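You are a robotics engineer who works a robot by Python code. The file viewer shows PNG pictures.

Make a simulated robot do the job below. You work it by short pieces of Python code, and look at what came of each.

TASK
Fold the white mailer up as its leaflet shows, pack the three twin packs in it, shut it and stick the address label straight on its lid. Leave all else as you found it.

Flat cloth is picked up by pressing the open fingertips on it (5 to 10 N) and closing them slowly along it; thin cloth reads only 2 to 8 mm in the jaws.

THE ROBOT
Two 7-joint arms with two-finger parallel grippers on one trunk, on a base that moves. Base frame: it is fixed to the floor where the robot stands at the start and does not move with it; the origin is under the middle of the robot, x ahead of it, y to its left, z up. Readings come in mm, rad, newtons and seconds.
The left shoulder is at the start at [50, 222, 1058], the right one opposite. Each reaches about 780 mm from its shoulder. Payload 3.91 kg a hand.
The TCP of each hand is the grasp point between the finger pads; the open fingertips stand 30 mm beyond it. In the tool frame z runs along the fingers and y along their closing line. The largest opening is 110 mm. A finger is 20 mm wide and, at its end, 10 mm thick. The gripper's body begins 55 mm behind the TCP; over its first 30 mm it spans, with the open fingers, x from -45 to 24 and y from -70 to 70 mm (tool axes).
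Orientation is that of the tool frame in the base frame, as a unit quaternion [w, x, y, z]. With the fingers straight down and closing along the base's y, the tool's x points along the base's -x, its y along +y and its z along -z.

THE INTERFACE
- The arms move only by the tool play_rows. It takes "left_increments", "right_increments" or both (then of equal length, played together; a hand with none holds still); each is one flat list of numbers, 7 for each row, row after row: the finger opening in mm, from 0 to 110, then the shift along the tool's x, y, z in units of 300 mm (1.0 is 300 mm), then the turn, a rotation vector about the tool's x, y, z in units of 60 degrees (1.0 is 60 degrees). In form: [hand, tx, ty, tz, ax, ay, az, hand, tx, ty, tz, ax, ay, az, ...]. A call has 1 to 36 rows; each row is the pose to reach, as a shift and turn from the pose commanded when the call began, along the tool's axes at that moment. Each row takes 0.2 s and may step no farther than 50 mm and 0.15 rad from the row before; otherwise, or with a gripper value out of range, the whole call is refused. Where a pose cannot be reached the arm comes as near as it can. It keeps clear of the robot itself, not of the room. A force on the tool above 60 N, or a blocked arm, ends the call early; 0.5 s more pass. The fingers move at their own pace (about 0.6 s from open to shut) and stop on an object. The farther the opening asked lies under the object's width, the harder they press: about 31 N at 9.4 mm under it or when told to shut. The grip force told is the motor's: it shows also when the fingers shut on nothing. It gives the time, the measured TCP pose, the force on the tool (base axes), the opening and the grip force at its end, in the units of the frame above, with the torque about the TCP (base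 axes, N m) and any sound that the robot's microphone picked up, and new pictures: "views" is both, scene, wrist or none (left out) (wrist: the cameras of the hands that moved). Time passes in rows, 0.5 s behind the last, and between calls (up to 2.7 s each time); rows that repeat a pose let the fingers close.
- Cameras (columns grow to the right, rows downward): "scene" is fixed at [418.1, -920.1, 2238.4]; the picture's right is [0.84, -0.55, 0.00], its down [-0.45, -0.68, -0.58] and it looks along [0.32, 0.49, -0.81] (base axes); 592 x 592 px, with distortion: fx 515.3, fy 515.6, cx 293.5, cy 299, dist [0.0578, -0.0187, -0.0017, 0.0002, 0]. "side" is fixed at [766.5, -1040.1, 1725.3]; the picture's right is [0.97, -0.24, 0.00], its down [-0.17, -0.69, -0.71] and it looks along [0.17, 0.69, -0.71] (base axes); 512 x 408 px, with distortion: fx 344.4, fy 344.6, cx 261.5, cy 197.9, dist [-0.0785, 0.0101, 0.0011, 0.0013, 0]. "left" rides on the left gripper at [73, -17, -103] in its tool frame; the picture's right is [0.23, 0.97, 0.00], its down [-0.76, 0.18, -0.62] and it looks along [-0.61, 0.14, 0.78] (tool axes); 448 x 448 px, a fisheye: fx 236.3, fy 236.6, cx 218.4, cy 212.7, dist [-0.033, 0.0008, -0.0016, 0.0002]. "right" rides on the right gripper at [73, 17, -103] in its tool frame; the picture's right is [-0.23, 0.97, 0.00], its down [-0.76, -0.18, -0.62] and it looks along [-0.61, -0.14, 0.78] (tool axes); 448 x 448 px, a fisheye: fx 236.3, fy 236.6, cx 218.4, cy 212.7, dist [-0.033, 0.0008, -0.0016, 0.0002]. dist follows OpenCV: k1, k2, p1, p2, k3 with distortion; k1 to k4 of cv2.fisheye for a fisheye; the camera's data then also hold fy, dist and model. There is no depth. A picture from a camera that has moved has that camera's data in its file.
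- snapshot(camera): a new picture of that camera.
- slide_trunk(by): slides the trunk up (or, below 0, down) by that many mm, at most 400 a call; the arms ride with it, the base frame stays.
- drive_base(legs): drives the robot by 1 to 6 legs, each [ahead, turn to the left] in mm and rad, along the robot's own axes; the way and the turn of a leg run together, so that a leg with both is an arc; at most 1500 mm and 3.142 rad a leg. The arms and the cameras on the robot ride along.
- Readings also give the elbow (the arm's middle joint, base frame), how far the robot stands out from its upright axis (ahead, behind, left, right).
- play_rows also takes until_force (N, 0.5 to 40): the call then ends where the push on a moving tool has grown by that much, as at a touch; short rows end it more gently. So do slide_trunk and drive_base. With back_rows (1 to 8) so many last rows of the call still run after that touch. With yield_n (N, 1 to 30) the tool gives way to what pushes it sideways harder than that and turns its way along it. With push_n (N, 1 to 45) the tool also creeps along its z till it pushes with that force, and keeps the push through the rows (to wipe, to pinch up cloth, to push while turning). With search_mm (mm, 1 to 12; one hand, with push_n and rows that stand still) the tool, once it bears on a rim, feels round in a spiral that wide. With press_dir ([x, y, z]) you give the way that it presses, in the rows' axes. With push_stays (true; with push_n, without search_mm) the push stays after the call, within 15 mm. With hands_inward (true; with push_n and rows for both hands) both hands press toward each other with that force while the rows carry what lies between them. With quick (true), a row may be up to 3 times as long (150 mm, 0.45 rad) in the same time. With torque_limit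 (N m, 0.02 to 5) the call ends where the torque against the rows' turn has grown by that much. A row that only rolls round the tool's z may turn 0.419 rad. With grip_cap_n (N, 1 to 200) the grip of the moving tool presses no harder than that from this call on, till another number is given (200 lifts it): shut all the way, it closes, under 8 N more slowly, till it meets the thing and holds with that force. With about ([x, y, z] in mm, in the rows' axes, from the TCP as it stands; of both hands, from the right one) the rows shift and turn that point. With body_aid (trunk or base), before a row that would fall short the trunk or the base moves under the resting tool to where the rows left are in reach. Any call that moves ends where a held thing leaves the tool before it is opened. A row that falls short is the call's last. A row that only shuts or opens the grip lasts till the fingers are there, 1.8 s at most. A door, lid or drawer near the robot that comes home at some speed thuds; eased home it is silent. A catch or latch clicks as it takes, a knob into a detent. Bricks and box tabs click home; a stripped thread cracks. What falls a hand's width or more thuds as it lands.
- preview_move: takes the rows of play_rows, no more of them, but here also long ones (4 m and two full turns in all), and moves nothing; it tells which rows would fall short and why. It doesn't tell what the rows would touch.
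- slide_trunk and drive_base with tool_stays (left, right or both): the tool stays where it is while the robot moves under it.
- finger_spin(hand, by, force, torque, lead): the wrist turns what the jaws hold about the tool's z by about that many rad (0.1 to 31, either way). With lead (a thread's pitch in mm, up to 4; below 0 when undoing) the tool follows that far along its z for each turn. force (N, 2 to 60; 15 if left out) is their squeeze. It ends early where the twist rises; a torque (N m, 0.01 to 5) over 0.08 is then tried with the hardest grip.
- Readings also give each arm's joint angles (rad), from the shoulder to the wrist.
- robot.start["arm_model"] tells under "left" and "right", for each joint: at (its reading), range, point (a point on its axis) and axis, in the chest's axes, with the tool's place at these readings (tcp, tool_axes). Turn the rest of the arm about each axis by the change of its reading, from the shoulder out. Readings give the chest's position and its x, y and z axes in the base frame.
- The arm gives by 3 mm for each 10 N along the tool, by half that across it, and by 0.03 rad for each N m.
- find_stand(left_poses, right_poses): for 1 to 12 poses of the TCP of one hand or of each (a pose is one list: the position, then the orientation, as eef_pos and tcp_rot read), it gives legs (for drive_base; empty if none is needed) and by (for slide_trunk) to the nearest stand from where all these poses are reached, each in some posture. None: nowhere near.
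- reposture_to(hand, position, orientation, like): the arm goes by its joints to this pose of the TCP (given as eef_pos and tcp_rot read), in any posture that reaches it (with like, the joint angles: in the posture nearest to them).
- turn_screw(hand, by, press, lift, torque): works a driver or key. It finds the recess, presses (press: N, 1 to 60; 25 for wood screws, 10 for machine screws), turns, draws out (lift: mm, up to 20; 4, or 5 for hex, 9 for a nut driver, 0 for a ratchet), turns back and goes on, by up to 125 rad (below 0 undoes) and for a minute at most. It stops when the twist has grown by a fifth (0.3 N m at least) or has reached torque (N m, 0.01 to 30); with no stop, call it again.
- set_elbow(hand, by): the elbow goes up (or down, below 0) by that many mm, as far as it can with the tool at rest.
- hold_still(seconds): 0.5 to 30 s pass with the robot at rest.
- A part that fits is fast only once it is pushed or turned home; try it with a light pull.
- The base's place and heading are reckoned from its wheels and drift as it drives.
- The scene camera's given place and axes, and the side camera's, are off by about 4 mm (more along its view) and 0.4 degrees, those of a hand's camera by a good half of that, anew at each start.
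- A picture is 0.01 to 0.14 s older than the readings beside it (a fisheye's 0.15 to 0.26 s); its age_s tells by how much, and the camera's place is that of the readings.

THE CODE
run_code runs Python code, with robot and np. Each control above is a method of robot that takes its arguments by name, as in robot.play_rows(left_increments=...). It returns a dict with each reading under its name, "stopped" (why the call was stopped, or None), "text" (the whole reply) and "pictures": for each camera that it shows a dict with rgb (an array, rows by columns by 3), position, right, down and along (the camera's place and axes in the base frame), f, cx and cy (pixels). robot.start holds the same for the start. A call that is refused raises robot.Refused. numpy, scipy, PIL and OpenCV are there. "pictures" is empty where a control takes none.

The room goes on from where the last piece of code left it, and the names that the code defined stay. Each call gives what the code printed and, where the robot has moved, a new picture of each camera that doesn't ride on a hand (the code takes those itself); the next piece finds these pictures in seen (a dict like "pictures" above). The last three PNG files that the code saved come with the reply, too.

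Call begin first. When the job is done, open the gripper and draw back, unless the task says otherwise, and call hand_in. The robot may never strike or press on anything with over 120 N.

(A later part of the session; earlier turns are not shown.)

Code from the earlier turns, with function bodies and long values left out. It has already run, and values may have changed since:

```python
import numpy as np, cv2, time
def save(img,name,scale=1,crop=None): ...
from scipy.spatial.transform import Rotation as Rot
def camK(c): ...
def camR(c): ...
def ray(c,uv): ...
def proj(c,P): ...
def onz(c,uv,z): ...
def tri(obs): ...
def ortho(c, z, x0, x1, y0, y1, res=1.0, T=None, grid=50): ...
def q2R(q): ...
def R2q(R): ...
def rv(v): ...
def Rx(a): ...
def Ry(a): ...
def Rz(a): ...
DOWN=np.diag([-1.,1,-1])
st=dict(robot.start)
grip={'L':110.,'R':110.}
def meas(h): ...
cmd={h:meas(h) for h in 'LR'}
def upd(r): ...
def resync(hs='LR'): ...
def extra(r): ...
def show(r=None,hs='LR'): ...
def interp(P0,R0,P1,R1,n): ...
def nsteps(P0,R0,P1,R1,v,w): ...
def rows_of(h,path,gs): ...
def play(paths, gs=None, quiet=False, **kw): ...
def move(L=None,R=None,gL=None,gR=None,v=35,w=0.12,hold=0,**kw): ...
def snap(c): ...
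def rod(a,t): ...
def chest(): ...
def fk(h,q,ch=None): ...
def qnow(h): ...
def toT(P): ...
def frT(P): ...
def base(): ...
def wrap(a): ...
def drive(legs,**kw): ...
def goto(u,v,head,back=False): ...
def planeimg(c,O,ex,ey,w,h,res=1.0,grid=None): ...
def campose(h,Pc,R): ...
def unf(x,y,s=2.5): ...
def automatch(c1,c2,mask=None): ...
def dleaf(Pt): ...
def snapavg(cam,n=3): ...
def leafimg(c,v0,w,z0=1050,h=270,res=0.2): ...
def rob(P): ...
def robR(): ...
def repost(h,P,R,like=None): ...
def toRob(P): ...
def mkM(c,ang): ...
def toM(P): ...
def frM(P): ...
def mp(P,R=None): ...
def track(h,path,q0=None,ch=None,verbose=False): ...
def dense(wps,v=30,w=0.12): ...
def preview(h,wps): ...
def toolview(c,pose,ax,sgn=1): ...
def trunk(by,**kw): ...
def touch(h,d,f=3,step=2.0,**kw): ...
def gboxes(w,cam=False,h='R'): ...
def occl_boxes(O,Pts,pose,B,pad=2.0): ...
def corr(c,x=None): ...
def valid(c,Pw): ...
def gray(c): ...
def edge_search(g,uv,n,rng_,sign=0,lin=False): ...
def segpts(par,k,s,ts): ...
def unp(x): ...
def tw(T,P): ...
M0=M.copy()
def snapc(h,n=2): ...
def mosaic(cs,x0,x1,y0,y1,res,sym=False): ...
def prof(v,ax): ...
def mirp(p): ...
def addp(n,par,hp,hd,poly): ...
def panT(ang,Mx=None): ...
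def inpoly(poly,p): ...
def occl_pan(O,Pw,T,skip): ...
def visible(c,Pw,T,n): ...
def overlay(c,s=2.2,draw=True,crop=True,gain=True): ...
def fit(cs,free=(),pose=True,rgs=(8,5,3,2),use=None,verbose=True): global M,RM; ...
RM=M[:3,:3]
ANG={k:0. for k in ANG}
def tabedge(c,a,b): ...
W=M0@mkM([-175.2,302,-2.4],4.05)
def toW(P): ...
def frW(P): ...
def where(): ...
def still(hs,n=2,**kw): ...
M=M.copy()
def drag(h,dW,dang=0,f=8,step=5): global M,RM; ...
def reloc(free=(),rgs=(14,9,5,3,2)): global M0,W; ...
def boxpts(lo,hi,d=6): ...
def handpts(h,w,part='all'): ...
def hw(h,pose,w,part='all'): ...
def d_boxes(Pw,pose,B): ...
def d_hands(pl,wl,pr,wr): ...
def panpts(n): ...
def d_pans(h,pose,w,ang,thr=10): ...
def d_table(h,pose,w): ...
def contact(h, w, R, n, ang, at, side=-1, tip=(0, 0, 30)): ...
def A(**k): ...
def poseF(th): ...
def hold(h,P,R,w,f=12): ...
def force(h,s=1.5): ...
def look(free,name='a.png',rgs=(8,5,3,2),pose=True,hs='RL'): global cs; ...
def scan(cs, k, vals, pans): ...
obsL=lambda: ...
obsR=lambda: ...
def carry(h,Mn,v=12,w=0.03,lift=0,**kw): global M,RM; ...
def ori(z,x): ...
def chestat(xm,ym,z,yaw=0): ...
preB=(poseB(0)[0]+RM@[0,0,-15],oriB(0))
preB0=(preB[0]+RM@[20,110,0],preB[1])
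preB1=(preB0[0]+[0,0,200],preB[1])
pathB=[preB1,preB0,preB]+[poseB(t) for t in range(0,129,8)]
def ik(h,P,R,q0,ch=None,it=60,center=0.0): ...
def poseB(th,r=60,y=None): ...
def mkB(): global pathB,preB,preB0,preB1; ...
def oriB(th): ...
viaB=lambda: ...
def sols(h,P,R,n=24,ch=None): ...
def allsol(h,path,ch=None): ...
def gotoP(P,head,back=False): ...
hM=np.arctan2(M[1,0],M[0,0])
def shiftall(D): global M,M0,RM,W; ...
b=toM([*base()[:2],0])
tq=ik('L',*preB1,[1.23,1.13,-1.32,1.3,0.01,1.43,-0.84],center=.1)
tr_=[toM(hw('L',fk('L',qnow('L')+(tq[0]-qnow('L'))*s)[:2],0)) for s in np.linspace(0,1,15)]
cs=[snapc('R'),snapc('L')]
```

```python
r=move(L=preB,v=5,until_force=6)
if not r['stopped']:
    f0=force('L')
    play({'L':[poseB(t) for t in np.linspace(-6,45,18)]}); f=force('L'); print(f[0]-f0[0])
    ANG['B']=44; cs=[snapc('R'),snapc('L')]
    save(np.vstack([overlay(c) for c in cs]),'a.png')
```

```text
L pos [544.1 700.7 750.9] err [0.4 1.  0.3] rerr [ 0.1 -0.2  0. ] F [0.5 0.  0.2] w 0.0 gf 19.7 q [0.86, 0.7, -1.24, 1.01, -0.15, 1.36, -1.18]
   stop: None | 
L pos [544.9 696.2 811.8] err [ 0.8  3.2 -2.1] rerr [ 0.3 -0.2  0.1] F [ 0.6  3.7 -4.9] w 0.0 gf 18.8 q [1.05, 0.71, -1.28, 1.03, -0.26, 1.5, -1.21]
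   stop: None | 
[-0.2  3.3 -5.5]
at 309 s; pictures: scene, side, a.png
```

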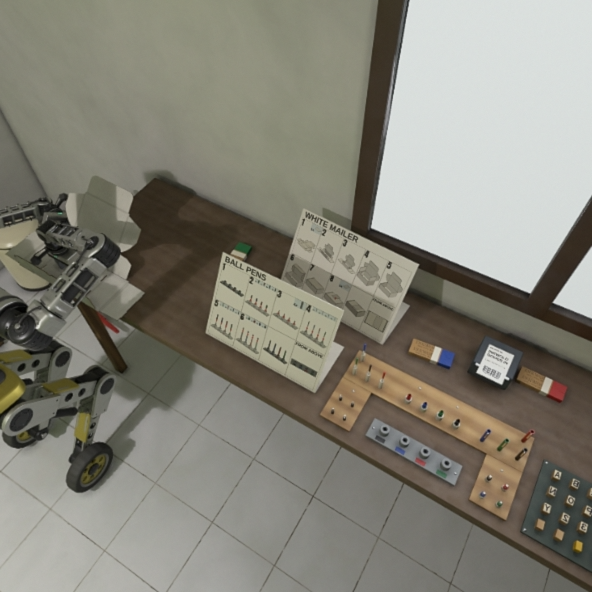

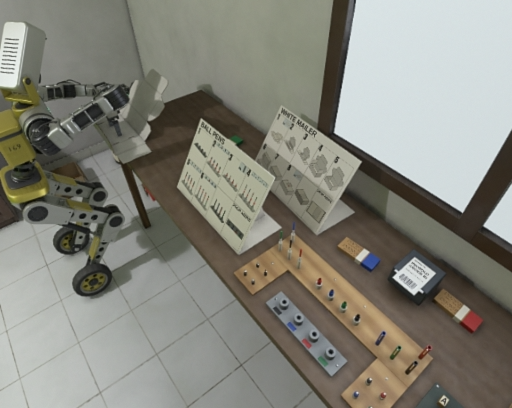

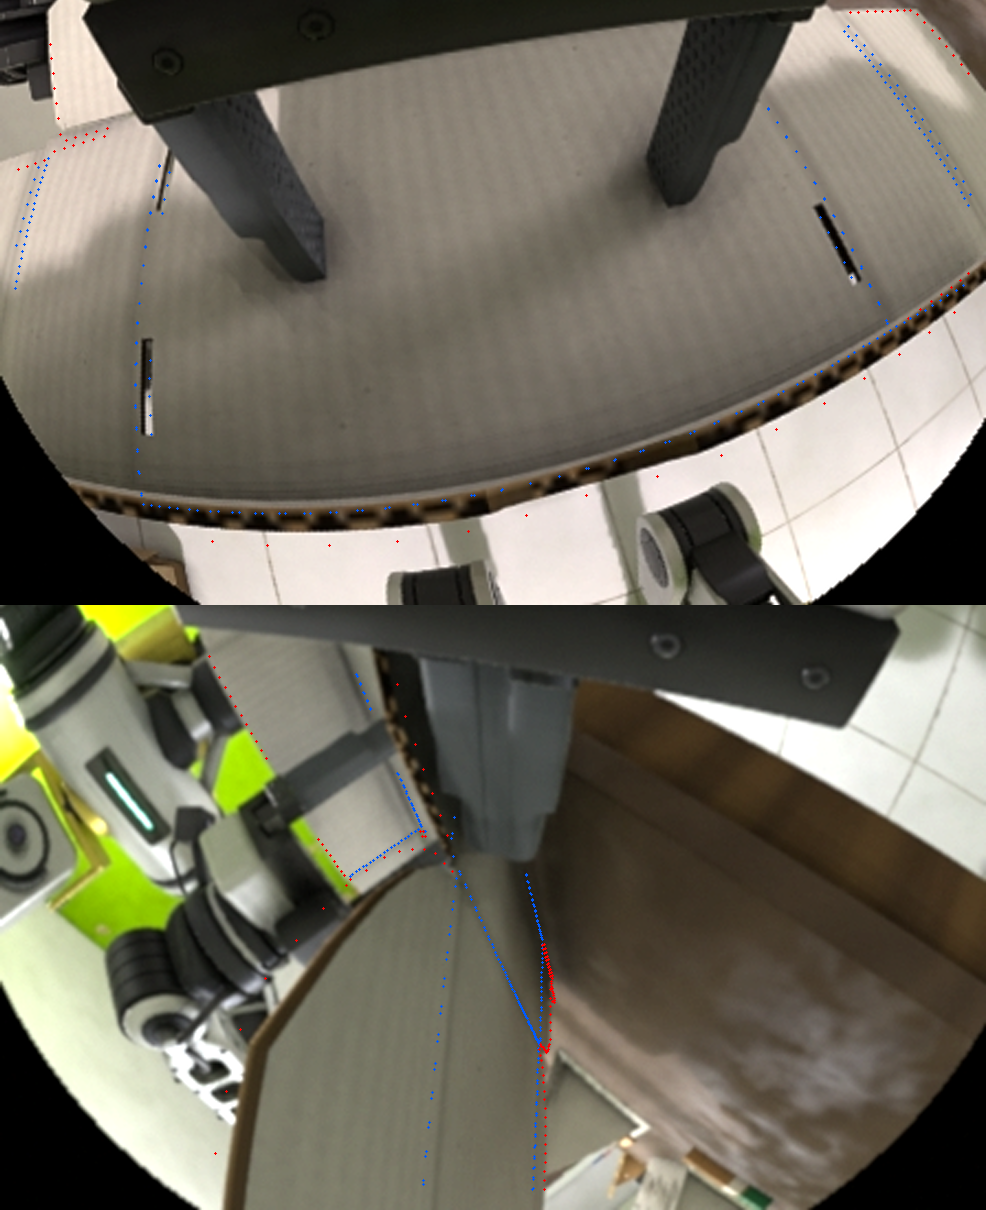

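```python
move(L=poseB(45,y=101),v=3,hold=1); f=force('L'); print(f[0]-f0[0],np.round(f[1]-f0[1],3).tolist(),toM(meas('L')[0]+meas('L')[1][:,2]*30),st['right_contact_force'],toM(meas('R')[0]))
cs=[snapc('R'),snapc('L')]; fit(cs,['B','lid','wL','eBL','F'])
save(np.vstack([overlay(c) for c in cs]),'a.png')
```

```text
L pos [542.1 697.5 813. ] err [-0.1  0.1 -0.9] rerr [ 0.5 -0.1  0.1] F [ 1.5 -1.4 -5.9] w 0.0 gf 19.9 q [1.04, 0.72, -1.28, 1.04, -0.26, 1.5, -1.21]
   stop: None | 
[ 0.2 -2.7 -4. ] [0.16, -0.058, 0.01] [124.8 101.4  31.5] [0.5, -1.7, 20.3] [-0.1 -3.  30.4]
fit n 130 med 0.23 pose vs M0 [-119.6  222.3] 4.36 {'B': np.float64(46.5), 'lid': np.float64(-3.2), 'wL': np.float64(-2.0), 'eBL': np.float64(2.6), 'F': np.float64(84.8)}
at 311 s; pictures: scene, side, a.png
```

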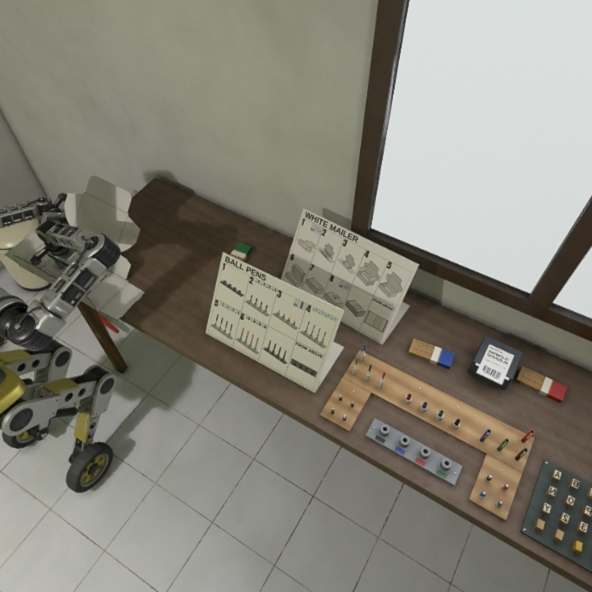

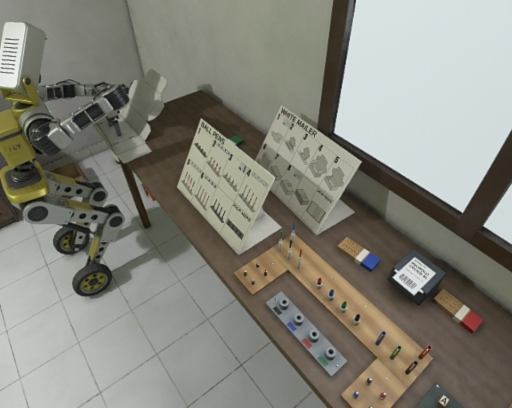

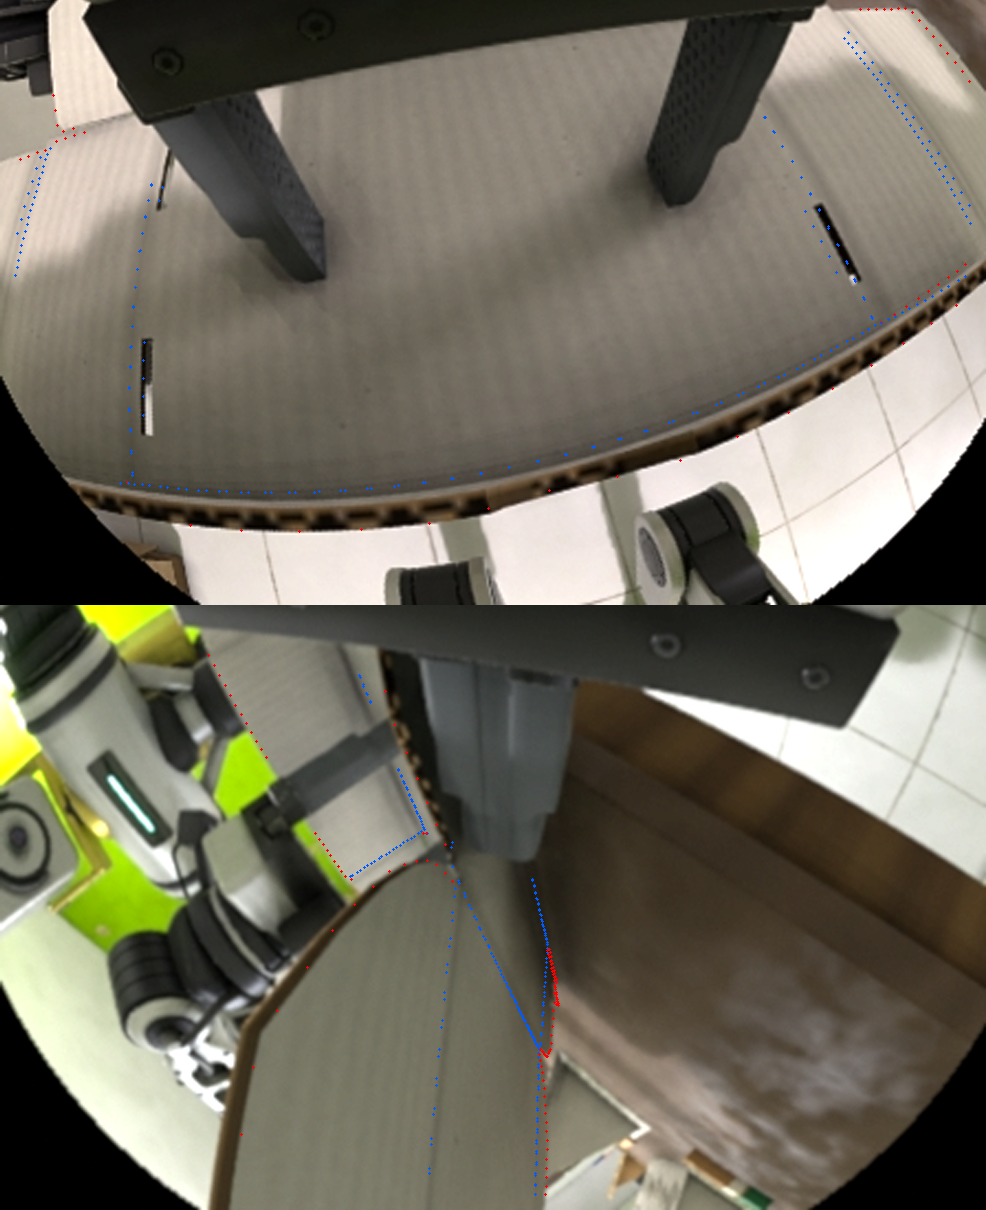

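```python
ANG.update(F=87.5,wL=0,eBL=0)
play({'L':[poseB(t,y=np.interp(t,[45,70],[101,97])) for t in np.linspace(46,90,16)]}); f=force('L'); print(f[0]-f0[0])
ANG.update(B=90,lid=0); cs=[snapc('R'),snapc('L')]; fit(cs,['B','lid']); save(overlay(cs[1]),'b.png')
play({'L':[poseB(t,y=99) for t in np.linspace(88,34,16)]}); f=force('L'); print(f[0]-f0[0])
cs=[snapc('R'),snapc('L')]; scan(cs,'B',np.arange(32,80,1.5),['B','eBL','wL','lid']); fit(cs,['B','lid'])
save(np.vstack([overlay(c) for c in cs]),'a.png')
```

```text
L pos [512.8 685.2 850.8] err [1.6 3.  2.5] rerr [ 0.  -0.2 -0. ] F [1.7 3.  0.2] w 0.0 gf 19.7 q [1.1, 0.88, -1.18, 1.38, -0.52, 1.38, -1.58]
   stop: None | 
[2.6 1.4 0.9]
fit n 99 med 0.32 pose vs M0 [-120.5  222.2] 4.41 {'B': np.float64(88.4), 'lid': np.float64(-6.8)}
L pos [548.2 703.3 801.6] err [-0.3  1.2 -0.2] rerr [ 0.4 -0.1 -0. ] F [ 0.1  0.7 -0.3] w 0.0 gf 19.7 q [1.02, 0.69, -1.27, 0.98, -0.22, 1.5, -1.1]
   stop: None | 
[-0.8  0.2 -0.6]
scan B [(53.0, 0.04), (51.5, 0.035), (72.5, 0.028), (54.5, 0.026)]
fit n 116 med 0.35 pose vs M0 [-120.5  222.3] 4.38 {'B': np.float64(52.6), 'lid': np.float64(-9.6)}
at 321 s; pictures: scene, side, b.png, a.png
```

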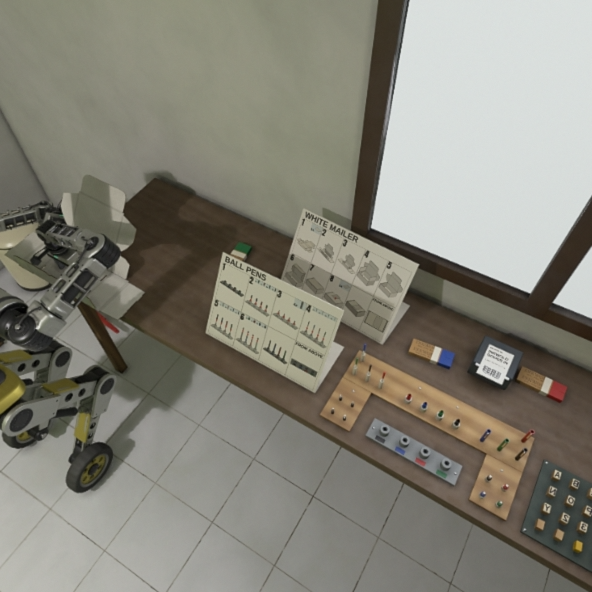

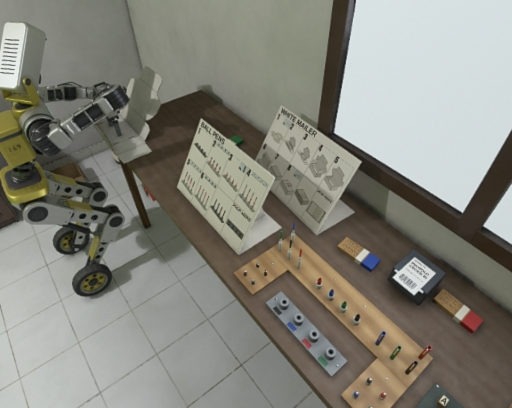

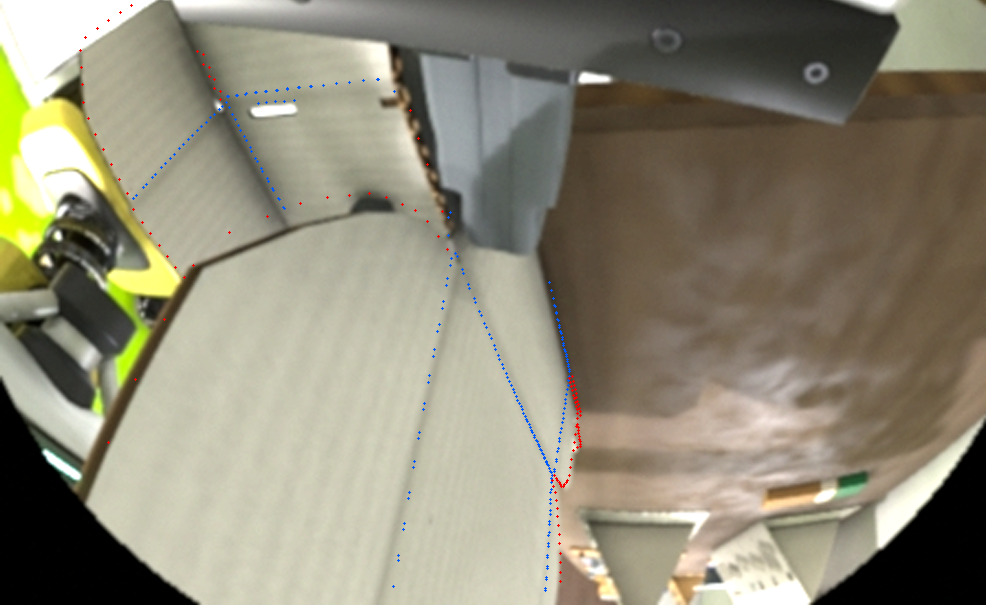

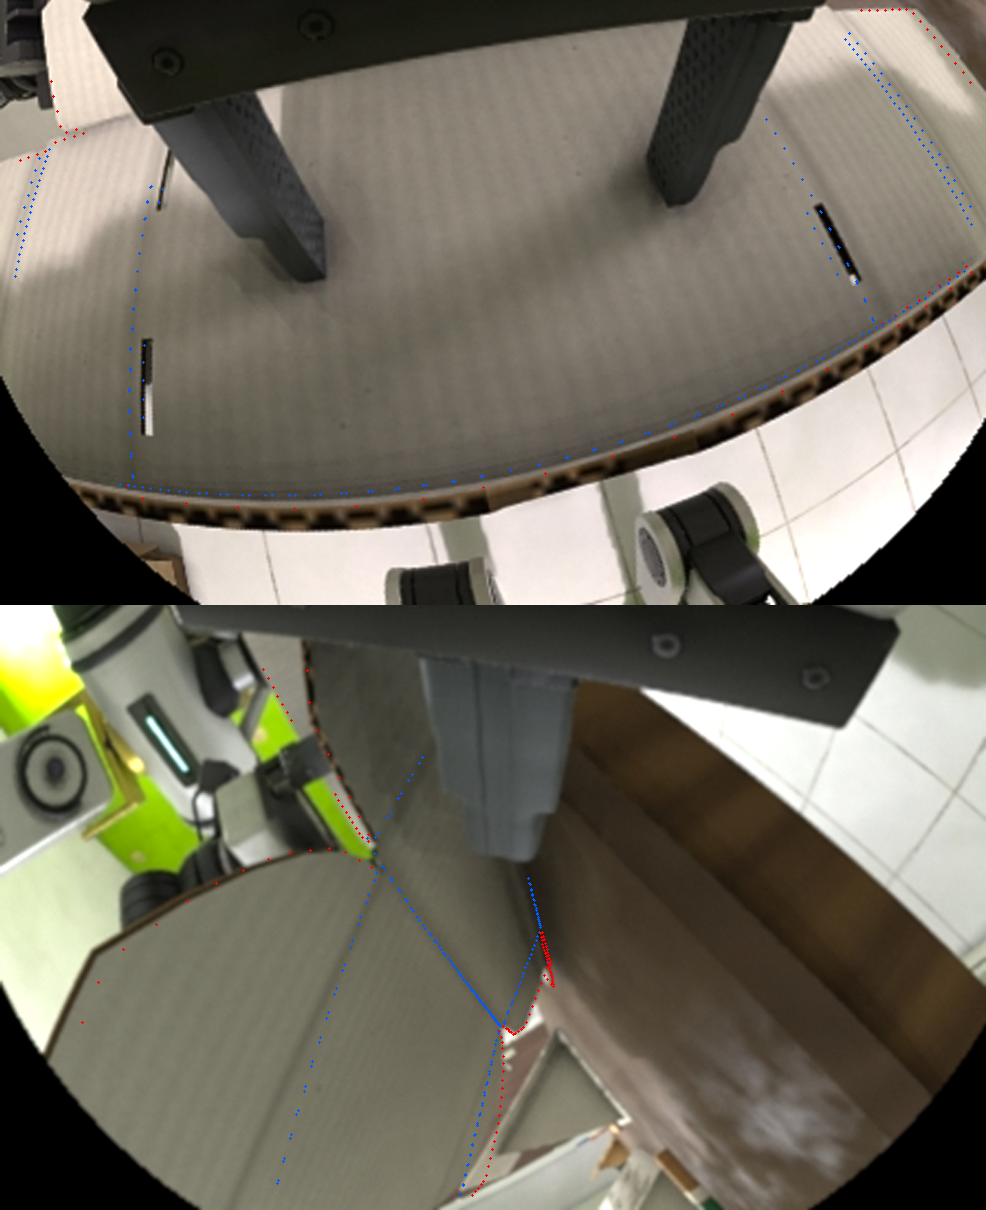

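```python
move(R=(cmd['R'][0]+[0,0,25],None),quiet=True,v=10)
move(R=mp([0,-5,120],DOWN),quiet=True)
move(R=mp([5,-240,120],DOWN),quiet=True)
hold('R',[15,-240],Rz(90)@DOWN,70,f=25)
print(d_pans('R',meas('R'),70,A(B=128,lid=0),25))
cs=[snapc('R'),snapc('L')]; fit(cs,['B','lid','F'])
play({'L':[poseB(t,y=97) for t in np.linspace(40,120,27)]}); f=force('L'); print(f[0]-f0[0])
ANG.update(B=119,lid=-3); cs=[snapc('R'),snapc('L')]; fit(cs,['B','lid']); save(np.vstack([overlay(c) for c in cs]),'b.png')
play({'L':[poseB(t,y=97) for t in np.linspace(118,62,22)]}); f=force('L'); print(f[0]-f0[0])
cs=[snapc('R'),snapc('L')]; scan(cs,'B',np.arange(62,105,1.5),['B','eBL','eBR']); fit(cs,['B','lid'])
save(np.vstack([overlay(c) for c in cs]),'a.png')
```

```text
R pos [585.8 316.5 813.2] err [0.9 0.3 5.8] rerr [-0.1  0.1 -0.3] F [-0.5 -0.4  1.9] w 69.8 gf 0.0 q [1.8, 0.99, -1.83, 2.13, 1.65, -1.46, -0.44]
   stop: stopped in row 3 (right hand): the force on the tool changed by as much as was asked; the commanded pose now lies on the row's line, as far along as the tool got | 
R pos [585.8 316.5 812.8] err [ 0.   0.  -0.4] rerr [ 0.1 -0.1 -0. ] F [-2.8 -5.3 24.9] w 69.7 gf 0.0 q [1.8, 0.99, -1.82, 2.12, 1.64, -1.46, -0.44]
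   stop: None | 
hold z 30.8 [  15.9 -240.1   30.4]
{'iR': 0.4, 'wR/body': 24.2}
fit n 80 med 0.19 pose vs M0 [-125.8  217.7] 4.22 {'B': np.float64(53.4), 'lid': np.float64(-13.8), 'F': np.float64(65.9)}
L pos [479.5 665.2 851.4] err [1.8 2.7 0.7] rerr [ 0.2 -0.2  0.1] F [ 2.9  3.6 -0.1] w 0.0 gf 18.8 q [1.08, 1.06, -1.2, 1.71, -0.62, 1.14, -1.44]
   stop: None | 
[2.5 0.9 0.1]
fit n 87 med 0.35 pose vs M0 [-131.4  218.1] 5.82 {'B': np.float64(108.3), 'lid': np.float64(-0.1)}
L pos [523.7 688.3 829.5] err [ 1.2  0.7 -1.2] rerr [-0.1  0.1 -0.2] F [ 0.2  0.5 -0.4] w 0.0 gf 19.2 q [1.03, 0.81, -1.2, 1.24, -0.38, 1.43, -1.33]
   stop: None | 
[-1.3 -0.7  0.9]
scan B [(77.0, 0.032), (75.5, 0.031), (78.5, 0.031), (74.0, 0.031)]
fit n 101 med 0.24 pose vs M0 [-138.9  217. ] 7.4 {'B': np.float64(72.8), 'lid': np.float64(-0.0)}
at 346 s; pictures: scene, side, b.png, a.png
```

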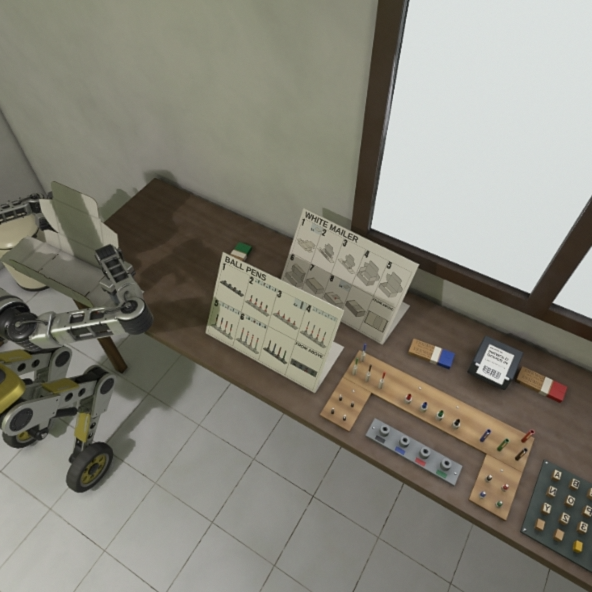

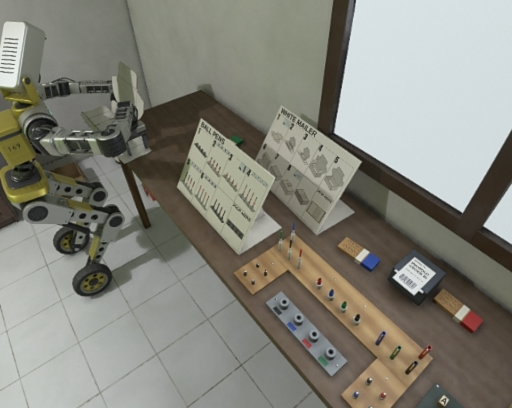

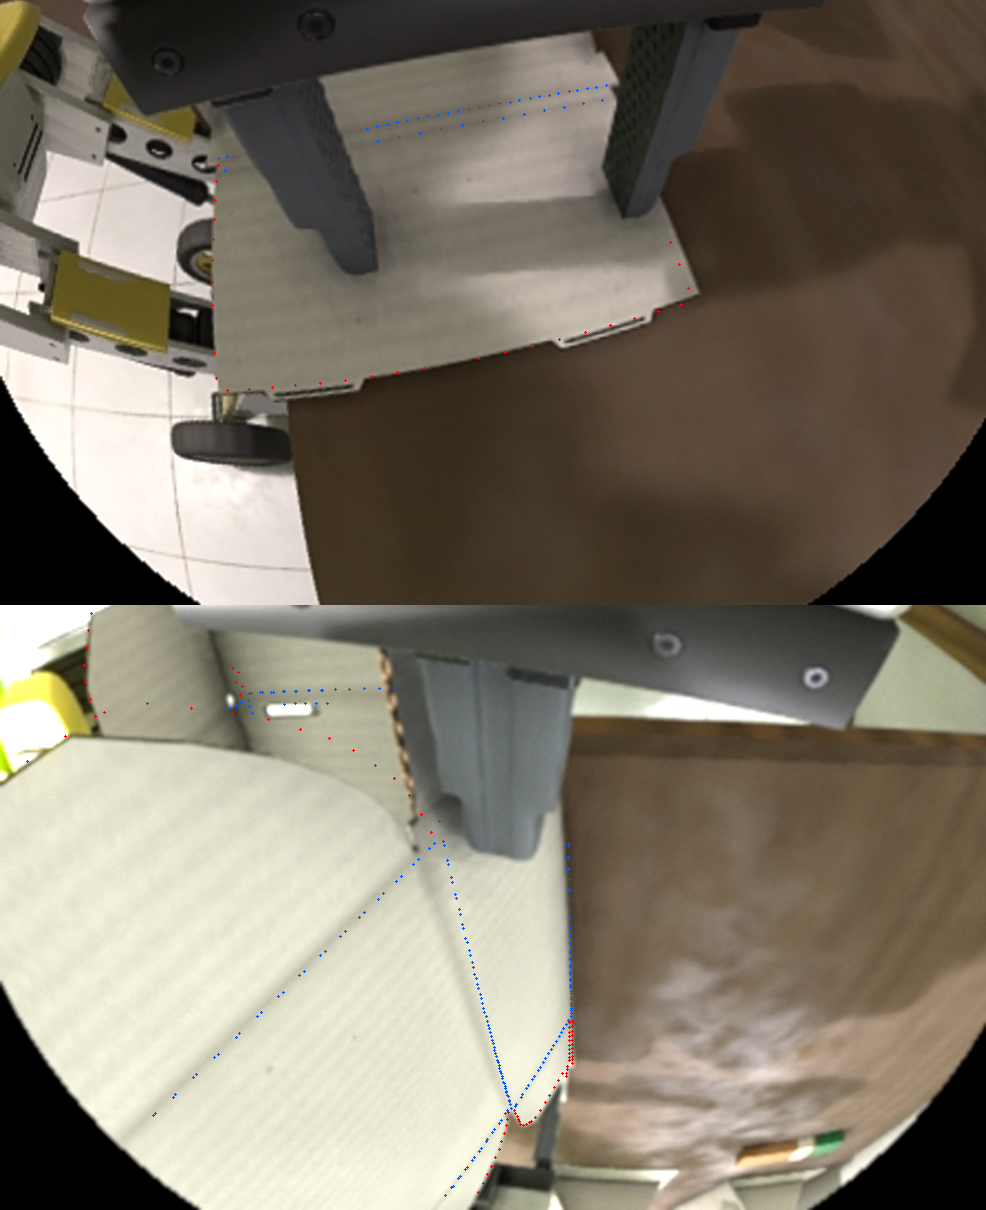

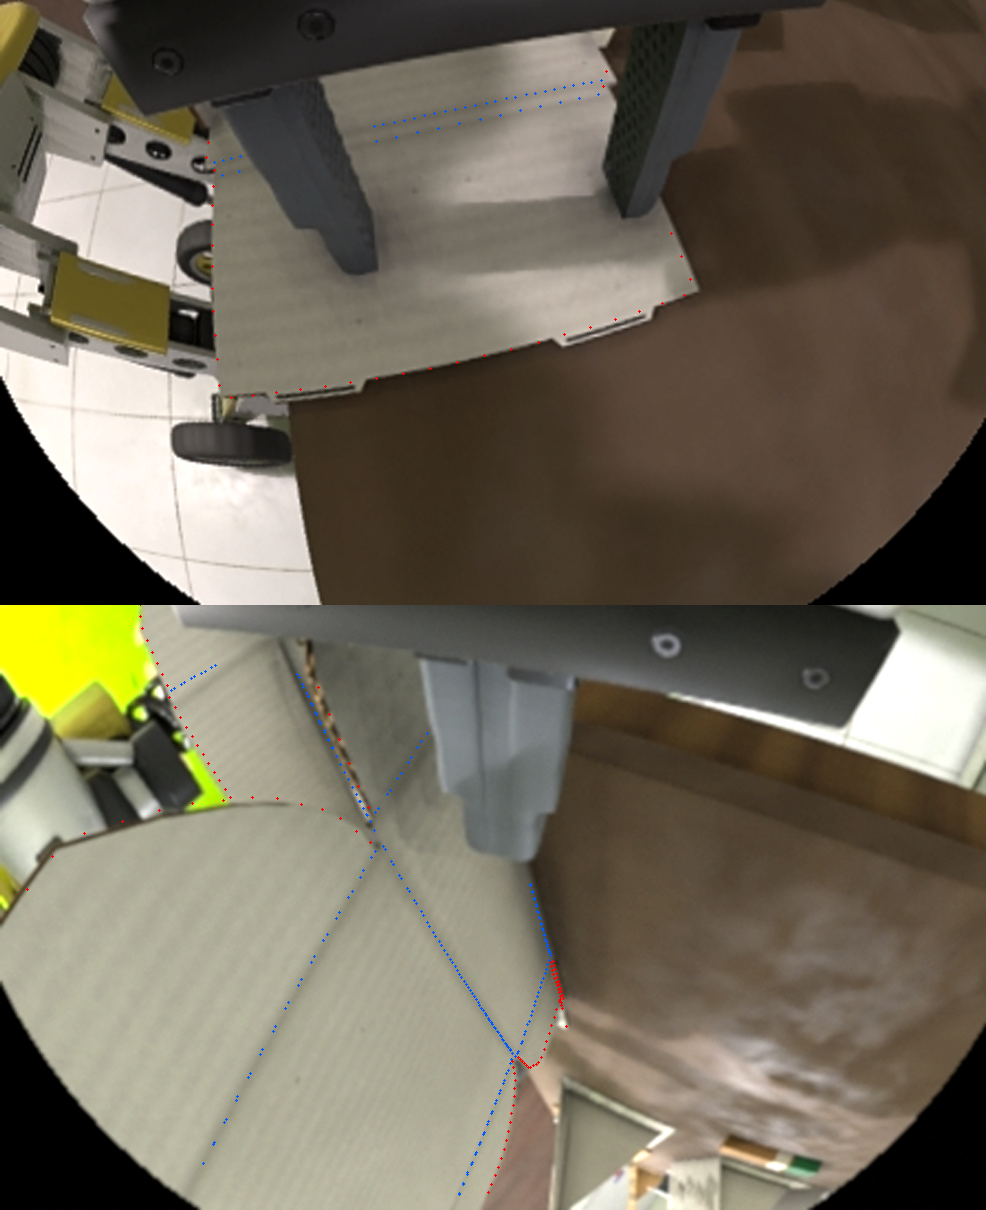

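```python
move(L=(cmd['L'][0]+RM@[15,20,0],None),quiet=True,v=15)
move(L=(cmd['L'][0]+RM@[0,120,20],None),quiet=True)
move(L=mp([20,300,200],Rx(-60)@Rz(-90)@DOWN),quiet=True)
move(R=(cmd['R'][0]+[0,0,20],None),quiet=True,v=10)
move(R=mp([0,-240,130],Rz(90)@DOWN),quiet=True)
tl=campose('L',frM([-70,320,250]),RM@Rz(-70)@Ry(-25)@DOWN); tr=campose('R',frM([-70,-320,250]),RM@Rz(70)@Ry(-25)@DOWN)
print(track('L',dense([cmd['L'],tl]))[0],track('R',dense([cmd['R'],tr]))[0],d_pans('L',tl,0,ANG,40),d_pans('R',tr,70,ANG,40))
print(preview('L',[tl]))
move(L=tl,R=tr,gL=110,gR=110,hold=2)
ANG.update(F=87.5)
look(['B','lid','F','flap'],rgs=(10,7,5,3,2)); where()
```

```text
[0.0, 0.0, 0.08] [0.0, 0.0, 0.3] {} {}
every row is in reach
L pos [346.3 712.5 969.4] err [ 0.7  1.2 -0.5] rerr [ 0.2  0.2 -0.4] F [ 0.2 -0.8 -0.6] w 110.1 gf 0.1 q [1.48, 1.4, -0.88, 2.25, -1.08, 1.61, 2.92]
R pos [545.5 313.5 959.6] err [  1.1   0.9 -10.3] rerr [0.  0.4 0.1] F [-0.1 -0.2  0.3] w 110.1 gf 0.0 q [2.01, 1.28, -1.54, 2.23, 2.08, -1.42, -0.25]
   stop: None | 
fit n 260 med 0.29 pose vs M0 [-137.1  218.5] 7.31 {'B': np.float64(71.7), 'lid': np.float64(10.7), 'F': np.float64(88.0), 'flap': np.float64(0.0)}
box in W [ 32.1 -85.9] 3.26 robot in W [-308.7 -115.6] 0.9 robot in M [-341.9  -10.2]
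at 359 s; pictures: scene, side, a.png
```

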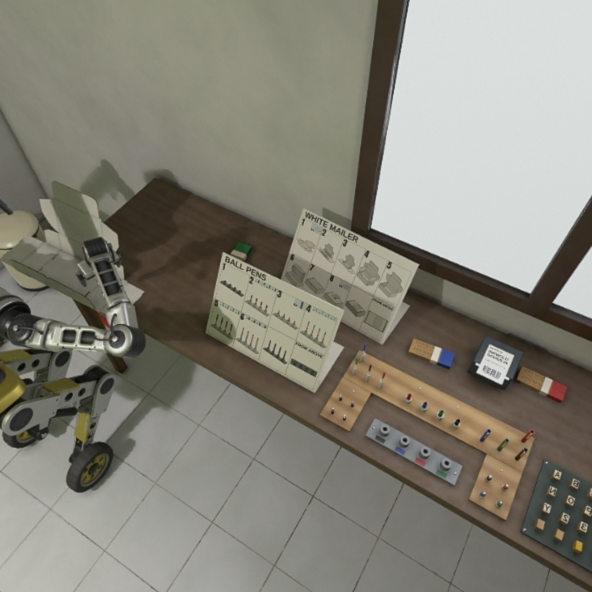

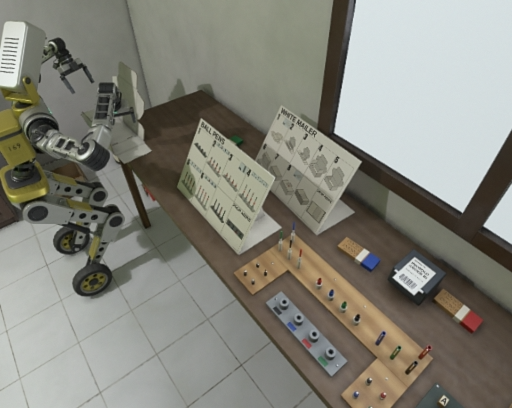

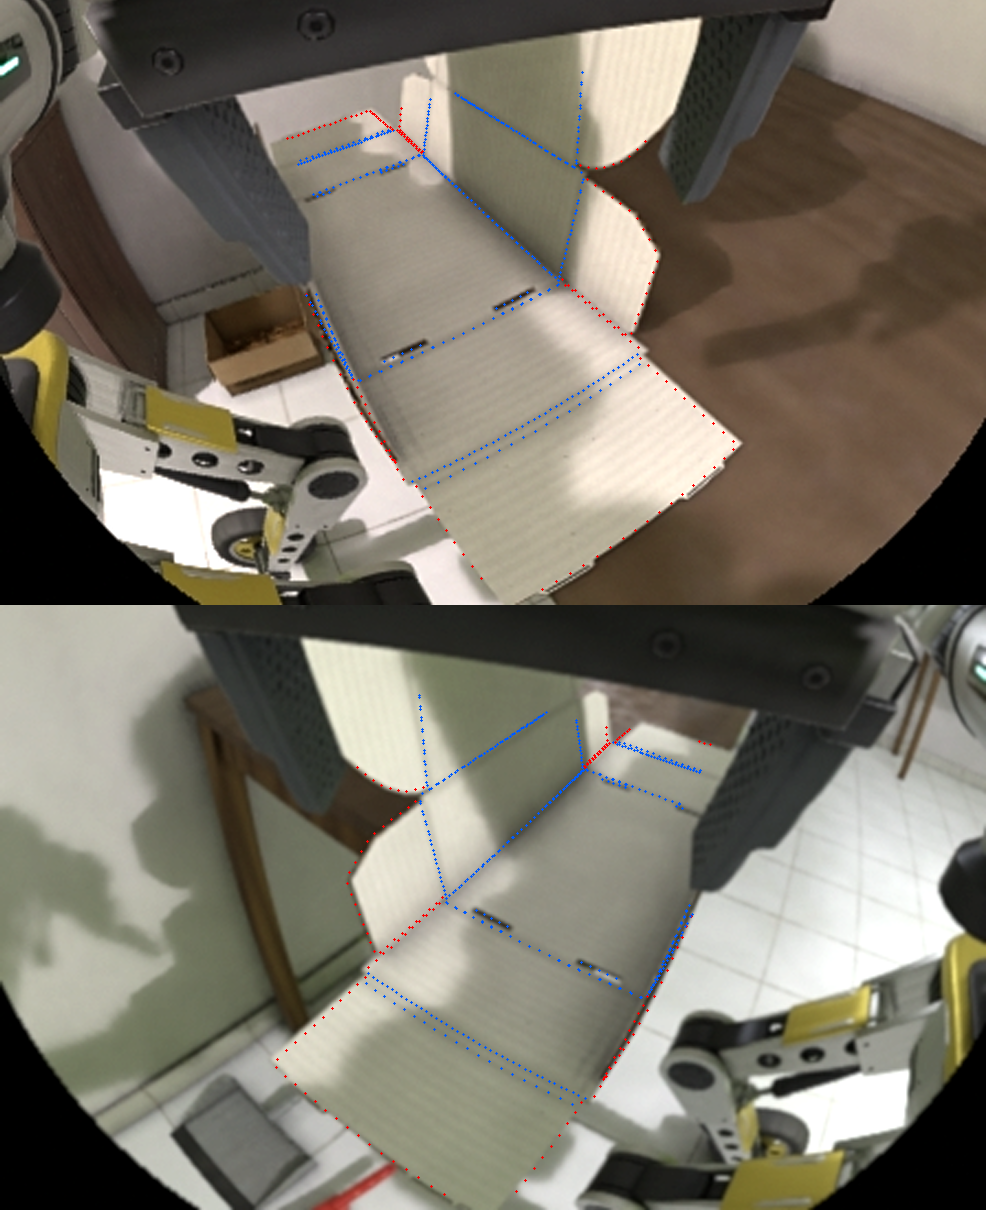

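```python
r=upd(robot.hold_still(seconds=1)); show(r); print(st['chest position'],st['clock'])
print(np.degrees(Rot.from_matrix(fk('L',qnow('L'))[1]@meas('L')[1].T).as_rotvec()))
for q,mg in sols('L',*cmd['L']): print(np.round(q,2).tolist(),round(mg,2))
w,qs=track('L',dense([cmd['L'],mp([20,300,200],Rx(-60)@Rz(-90)@DOWN),poseB(62,y=97)])); print(w,np.round(qs[::3],2).tolist())
```

```text
L pos [346.4 712.6 969.3] err [ 0.8  1.3 -0.6] rerr [ 0.2  0.2 -0.4] F [ 0.3 -0.9 -0.2] w 110.1 gf 0.0 q [1.48, 1.4, -0.88, 2.25, -1.08, 1.61, 2.92]
R pos [545.6 313.5 959.6] err [  1.2   0.9 -10.3] rerr [0.  0.4 0.1] F [-1.1 -0.3 -0.4] w 110.1 gf 0.0 q [2.01, 1.28, -1.54, 2.23, 2.07, -1.42, -0.25]
   stop: None | 
[161.4, 360.7, 1000.9] 359.5
[ 0.  -0.1  0.1]
[0.22, 2.25, 0.03, 2.26, -0.58, 1.02, 2.39] 0.26
[-0.03, 1.82, 0.49, 2.26, 2.22, -1.34, -0.39] 0.26
[1.3, 1.38, -0.69, 2.26, 2.05, -1.64, -0.2] 0.26
[1.72, 1.43, -1.14, 2.26, -1.06, 1.57, 2.9] 0.1
[2.95, -0.39, 2.47, 2.26, 0.88, 1.29, 0.88] 0.01
[0.0, 0.0, 0.27] [[1.43, 1.5, -0.89, 2.2, -1.0, 1.52, 2.73], [1.32, 1.62, -0.97, 1.97, -0.7, 1.43, 2.18], [1.25, 1.61, -1.04, 1.8, -0.49, 1.44, 1.75], [1.2, 1.6, -1.1, 1.85, -0.44, 1.28, 1.33], [1.15, 1.56, -1.15, 1.87, -0.37, 1.16, 0.88], [1.08, 1.49, -1.17, 1.84, -0.3, 1.09, 0.43], [1.01, 1.38, -1.16, 1.78, -0.25, 1.09, -0.0], [0.94, 1.24, -1.12, 1.69, -0.26, 1.13, -0.38], [0.9, 1.09, -1.08, 1.56, -0.32, 1.22, -0.73], [0.9, 0.94, -1.05, 1.42, -0.4, 1.33, -1.05]]
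at 360 s; pictures: scene, side
```

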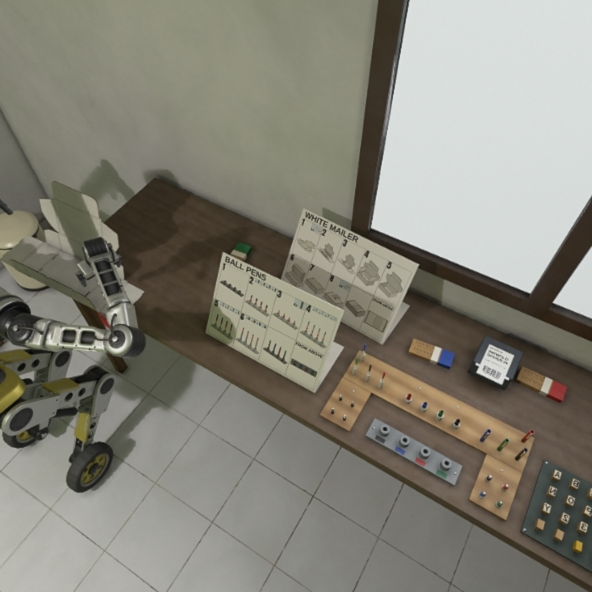

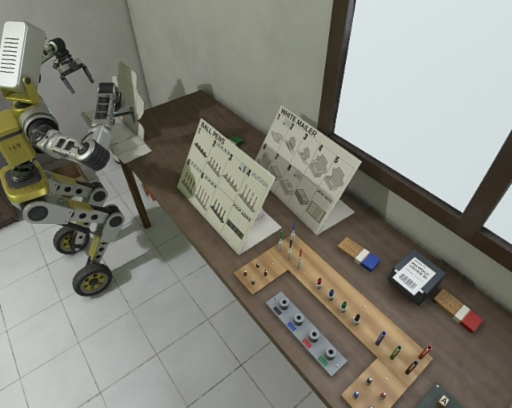

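```python
resync()
def release(h,dz=30):
    move(**{h:(cmd[h][0]+[0,0,dz],None)},quiet=True,v=10,hold=1); resync(h)
def pinchF(h,y=0,cap=14):
    Rp=Rz(90 if h=='R' else -90)@DOWN; xw=-73.5-45*np.cos(np.radians(ANG['F']))
    move(**{h:mp([xw,y,135],Rp),'g'+h:30},quiet=True,hold=1); e=cmd[h][0]-meas(h)[0]
    r=move(**{h:(frM([xw,y,62])+e,None)},v=15,hold=1,quiet=True)
    r=play({h:[cmd[h]]*7},{h:0},grip_cap_n=cap)
def unpinch(h,dz=75):
    play({h:[cmd[h]]*3},{h:30},quiet=True); move(**{h:(cmd[h][0]+[0,0,dz],None)},v=15,quiet=True,hold=1); resync(h)
move(R=mp([-75,-150,170],Rz(90)@DOWN),quiet=True)
pinchF('R',-25)
carry('R',W@mkM([76,-110,2.4],0))
unpinch('R')
sideL=lambda: campose('L',frM([-60,310,250]),RM@Rz(-70)@Ry(-25)@DOWN); sideR=lambda: campose('R',frM([-60,-310,250]),RM@Rz(70)@Ry(-25)@DOWN)
move(L=sideL(),R=sideR(),gR=110,hold=2)
look(['B','lid','F']); where()
```

```text
R pos [403.8 465.7 843. ] err [-1.2 -1.7 -1.5] rerr [ 0.  -0.4  0.1] F [0.9 0.6 0.9] w 2.9 gf 15.7 q [1.98, 0.24, -1.77, 2.17, 1.84, -1.28, 0.24]
   stop: None | 
R pos [450.9 464.2 842.1] err [-0.9 -1.6 -2.4] rerr [-0.1 -0.2  0.1] F [-0.6  0.4  0.3] w 2.9 gf 16.1 q [1.96, 0.34, -1.82, 2.1, 1.84, -1.3, 0.13]
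   stop: None | 
L pos [420.6 708.1 972.1] err [-0.6 -1.4  2.2] rerr [-0.3  0.   0.3] F [0.4 0.6 0. ] w 110.1 gf 0.1 q [1.48, 1.12, -0.94, 2.04, -1.22, 1.64, 2.91]
R pos [587.1 317.2 968.7] err [-1.5 -1.1 -1.2] rerr [ 0.4  0.1 -0.2] F [ 0.2  0.5 -0.8] w 109.8 gf 0.1 q [2.04, 1.22, -1.59, 2.08, 2.05, -1.43, -0.29]
   stop: None | 
fit n 308 med 0.33 pose vs M0 [-94.3 197. ] 4.37 {'B': np.float64(72.7), 'lid': np.float64(-1.5), 'F': np.float64(88.1)}
box in W [  73.2 -110.4] 0.32 robot in W [-308.6 -115.5] 0.9 robot in M [-381.9   -2.9]
at 372 s; pictures: scene, side, a.png
```

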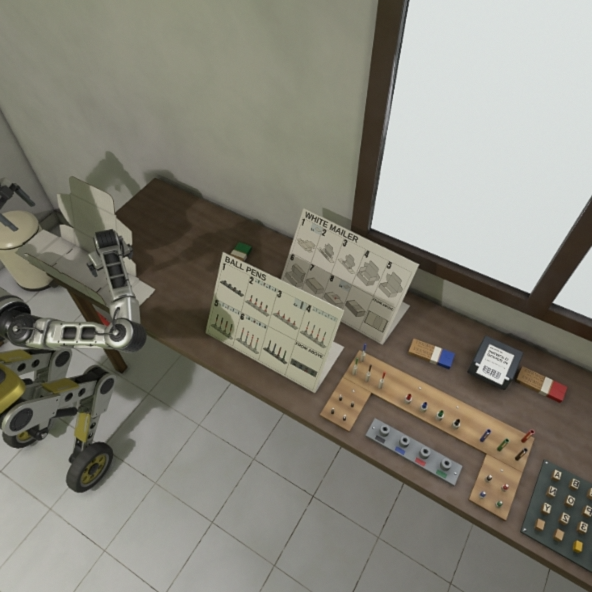

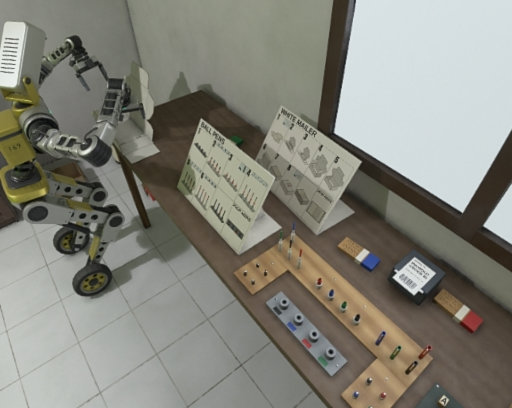

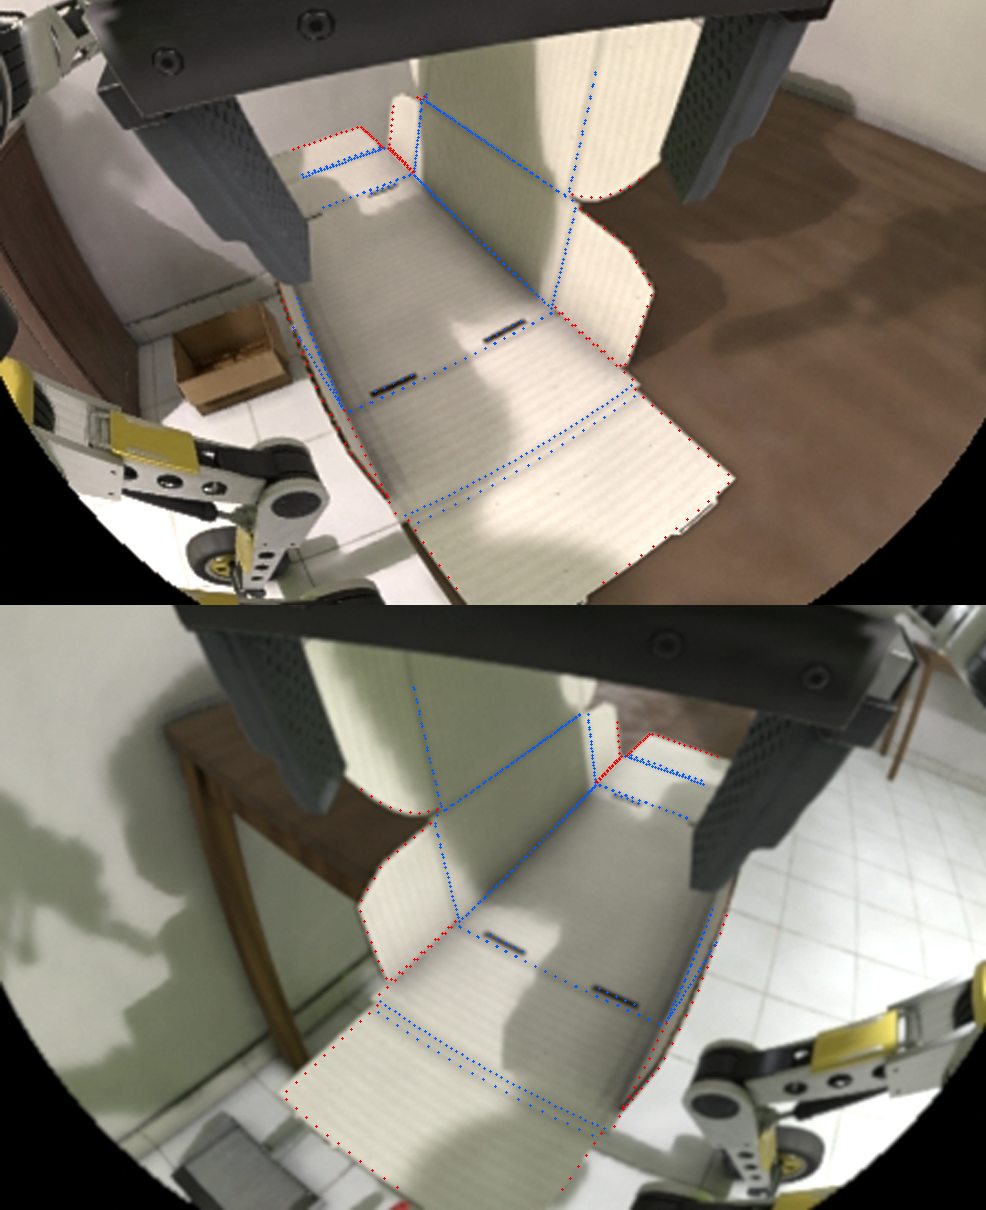

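```python
def chk(h,wps,w=None,ang=None,thr=8):
    w=grip[h] if w is None else w; ang=ang or ANG; pp=dense([cmd[h]]+wps,15,0.1); o={}; tb=1e9; dh=1e9; oh='L' if h=='R' else 'R'
    for t in pp:
        for k,v in d_pans(h,t,w,ang,thr).items(): o[k]=min(o.get(k,99),v)
        tb=min(tb,d_table(h,t,w)); dh=min(dh,d_hands(t,w,cmd[oh],grip[oh]) if h=='L' else d_hands(cmd[oh],grip[oh],t,w))
    tk=track(h,pp[::2])[0]
    print('chk',h,o,'table',round(tb),'hands',round(dh),'ik',tk); return o,tb,dh,tk
def go(h,wps,g=None,v=35,w=0.12,hold=0,**kw):
    pp=dense([cmd[h]]+wps,v,w); return play({h:pp+[pp[-1]]*hold},{} if g is None else {h:g},**kw)
resync()
hold('R',[0,-234],Rz(90)@DOWN,106,f=32)
t0=poseB(58,r=62,y=97); t1=(t0[0]+RM@[10,130,25],t0[1]); t2=(t1[0]+RM@[-40,30,70],RM@Rx(-60)@Rz(-90)@Rz(-90)@DOWN)
wps=[mp([20,300,190],Rx(-55)@Rz(-90)@DOWN),t2,t1,t0]
chk('L',wps,0); print(preview('L',wps+[poseB(t,r=62,y=97) for t in range(70,131,10)]))
```

```text
R pos [602.7 299.3 813.2] err [ 1.  -1.1  5.8] rerr [ 0.1 -0.1  0. ] F [0.5 0.5 0.8] w 106.2 gf 0.1 q [1.81, 1.05, -1.84, 2.09, 1.64, -1.45, -0.53]
   stop: stopped in row 10 (right hand): the force on the tool changed by as much as was asked; the commanded pose now lies on the row's line, as far along as the tool got | 
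R pos [602.7 299.4 812.7] err [ 0.   0.1 -0.5] rerr [-0.2 -0.  -0. ] F [-2.1 -5.  31.3] w 106.2 gf 0.0 q [1.8, 1.04, -1.84, 2.09, 1.64, -1.45, -0.54]
   stop: None | 
hold z 30.8 [   0.5 -235.3   30.3]
chk L {'eBL/body': 7.7} table 34 hands 305 ik [0.0, 0.0, 0.01]
left hand would fall short: row 5, 6, 7, 8, 9, 10, 11 (row 5: joint 3, 7 at its end (1 is at the shoulder); short by 5.0 mm and 1.78 rad; another posture of the arm reaches the last pose; with body_aid the robot looks for a place from which the rows are in reach)
at 379 s; pictures: scene, side
```

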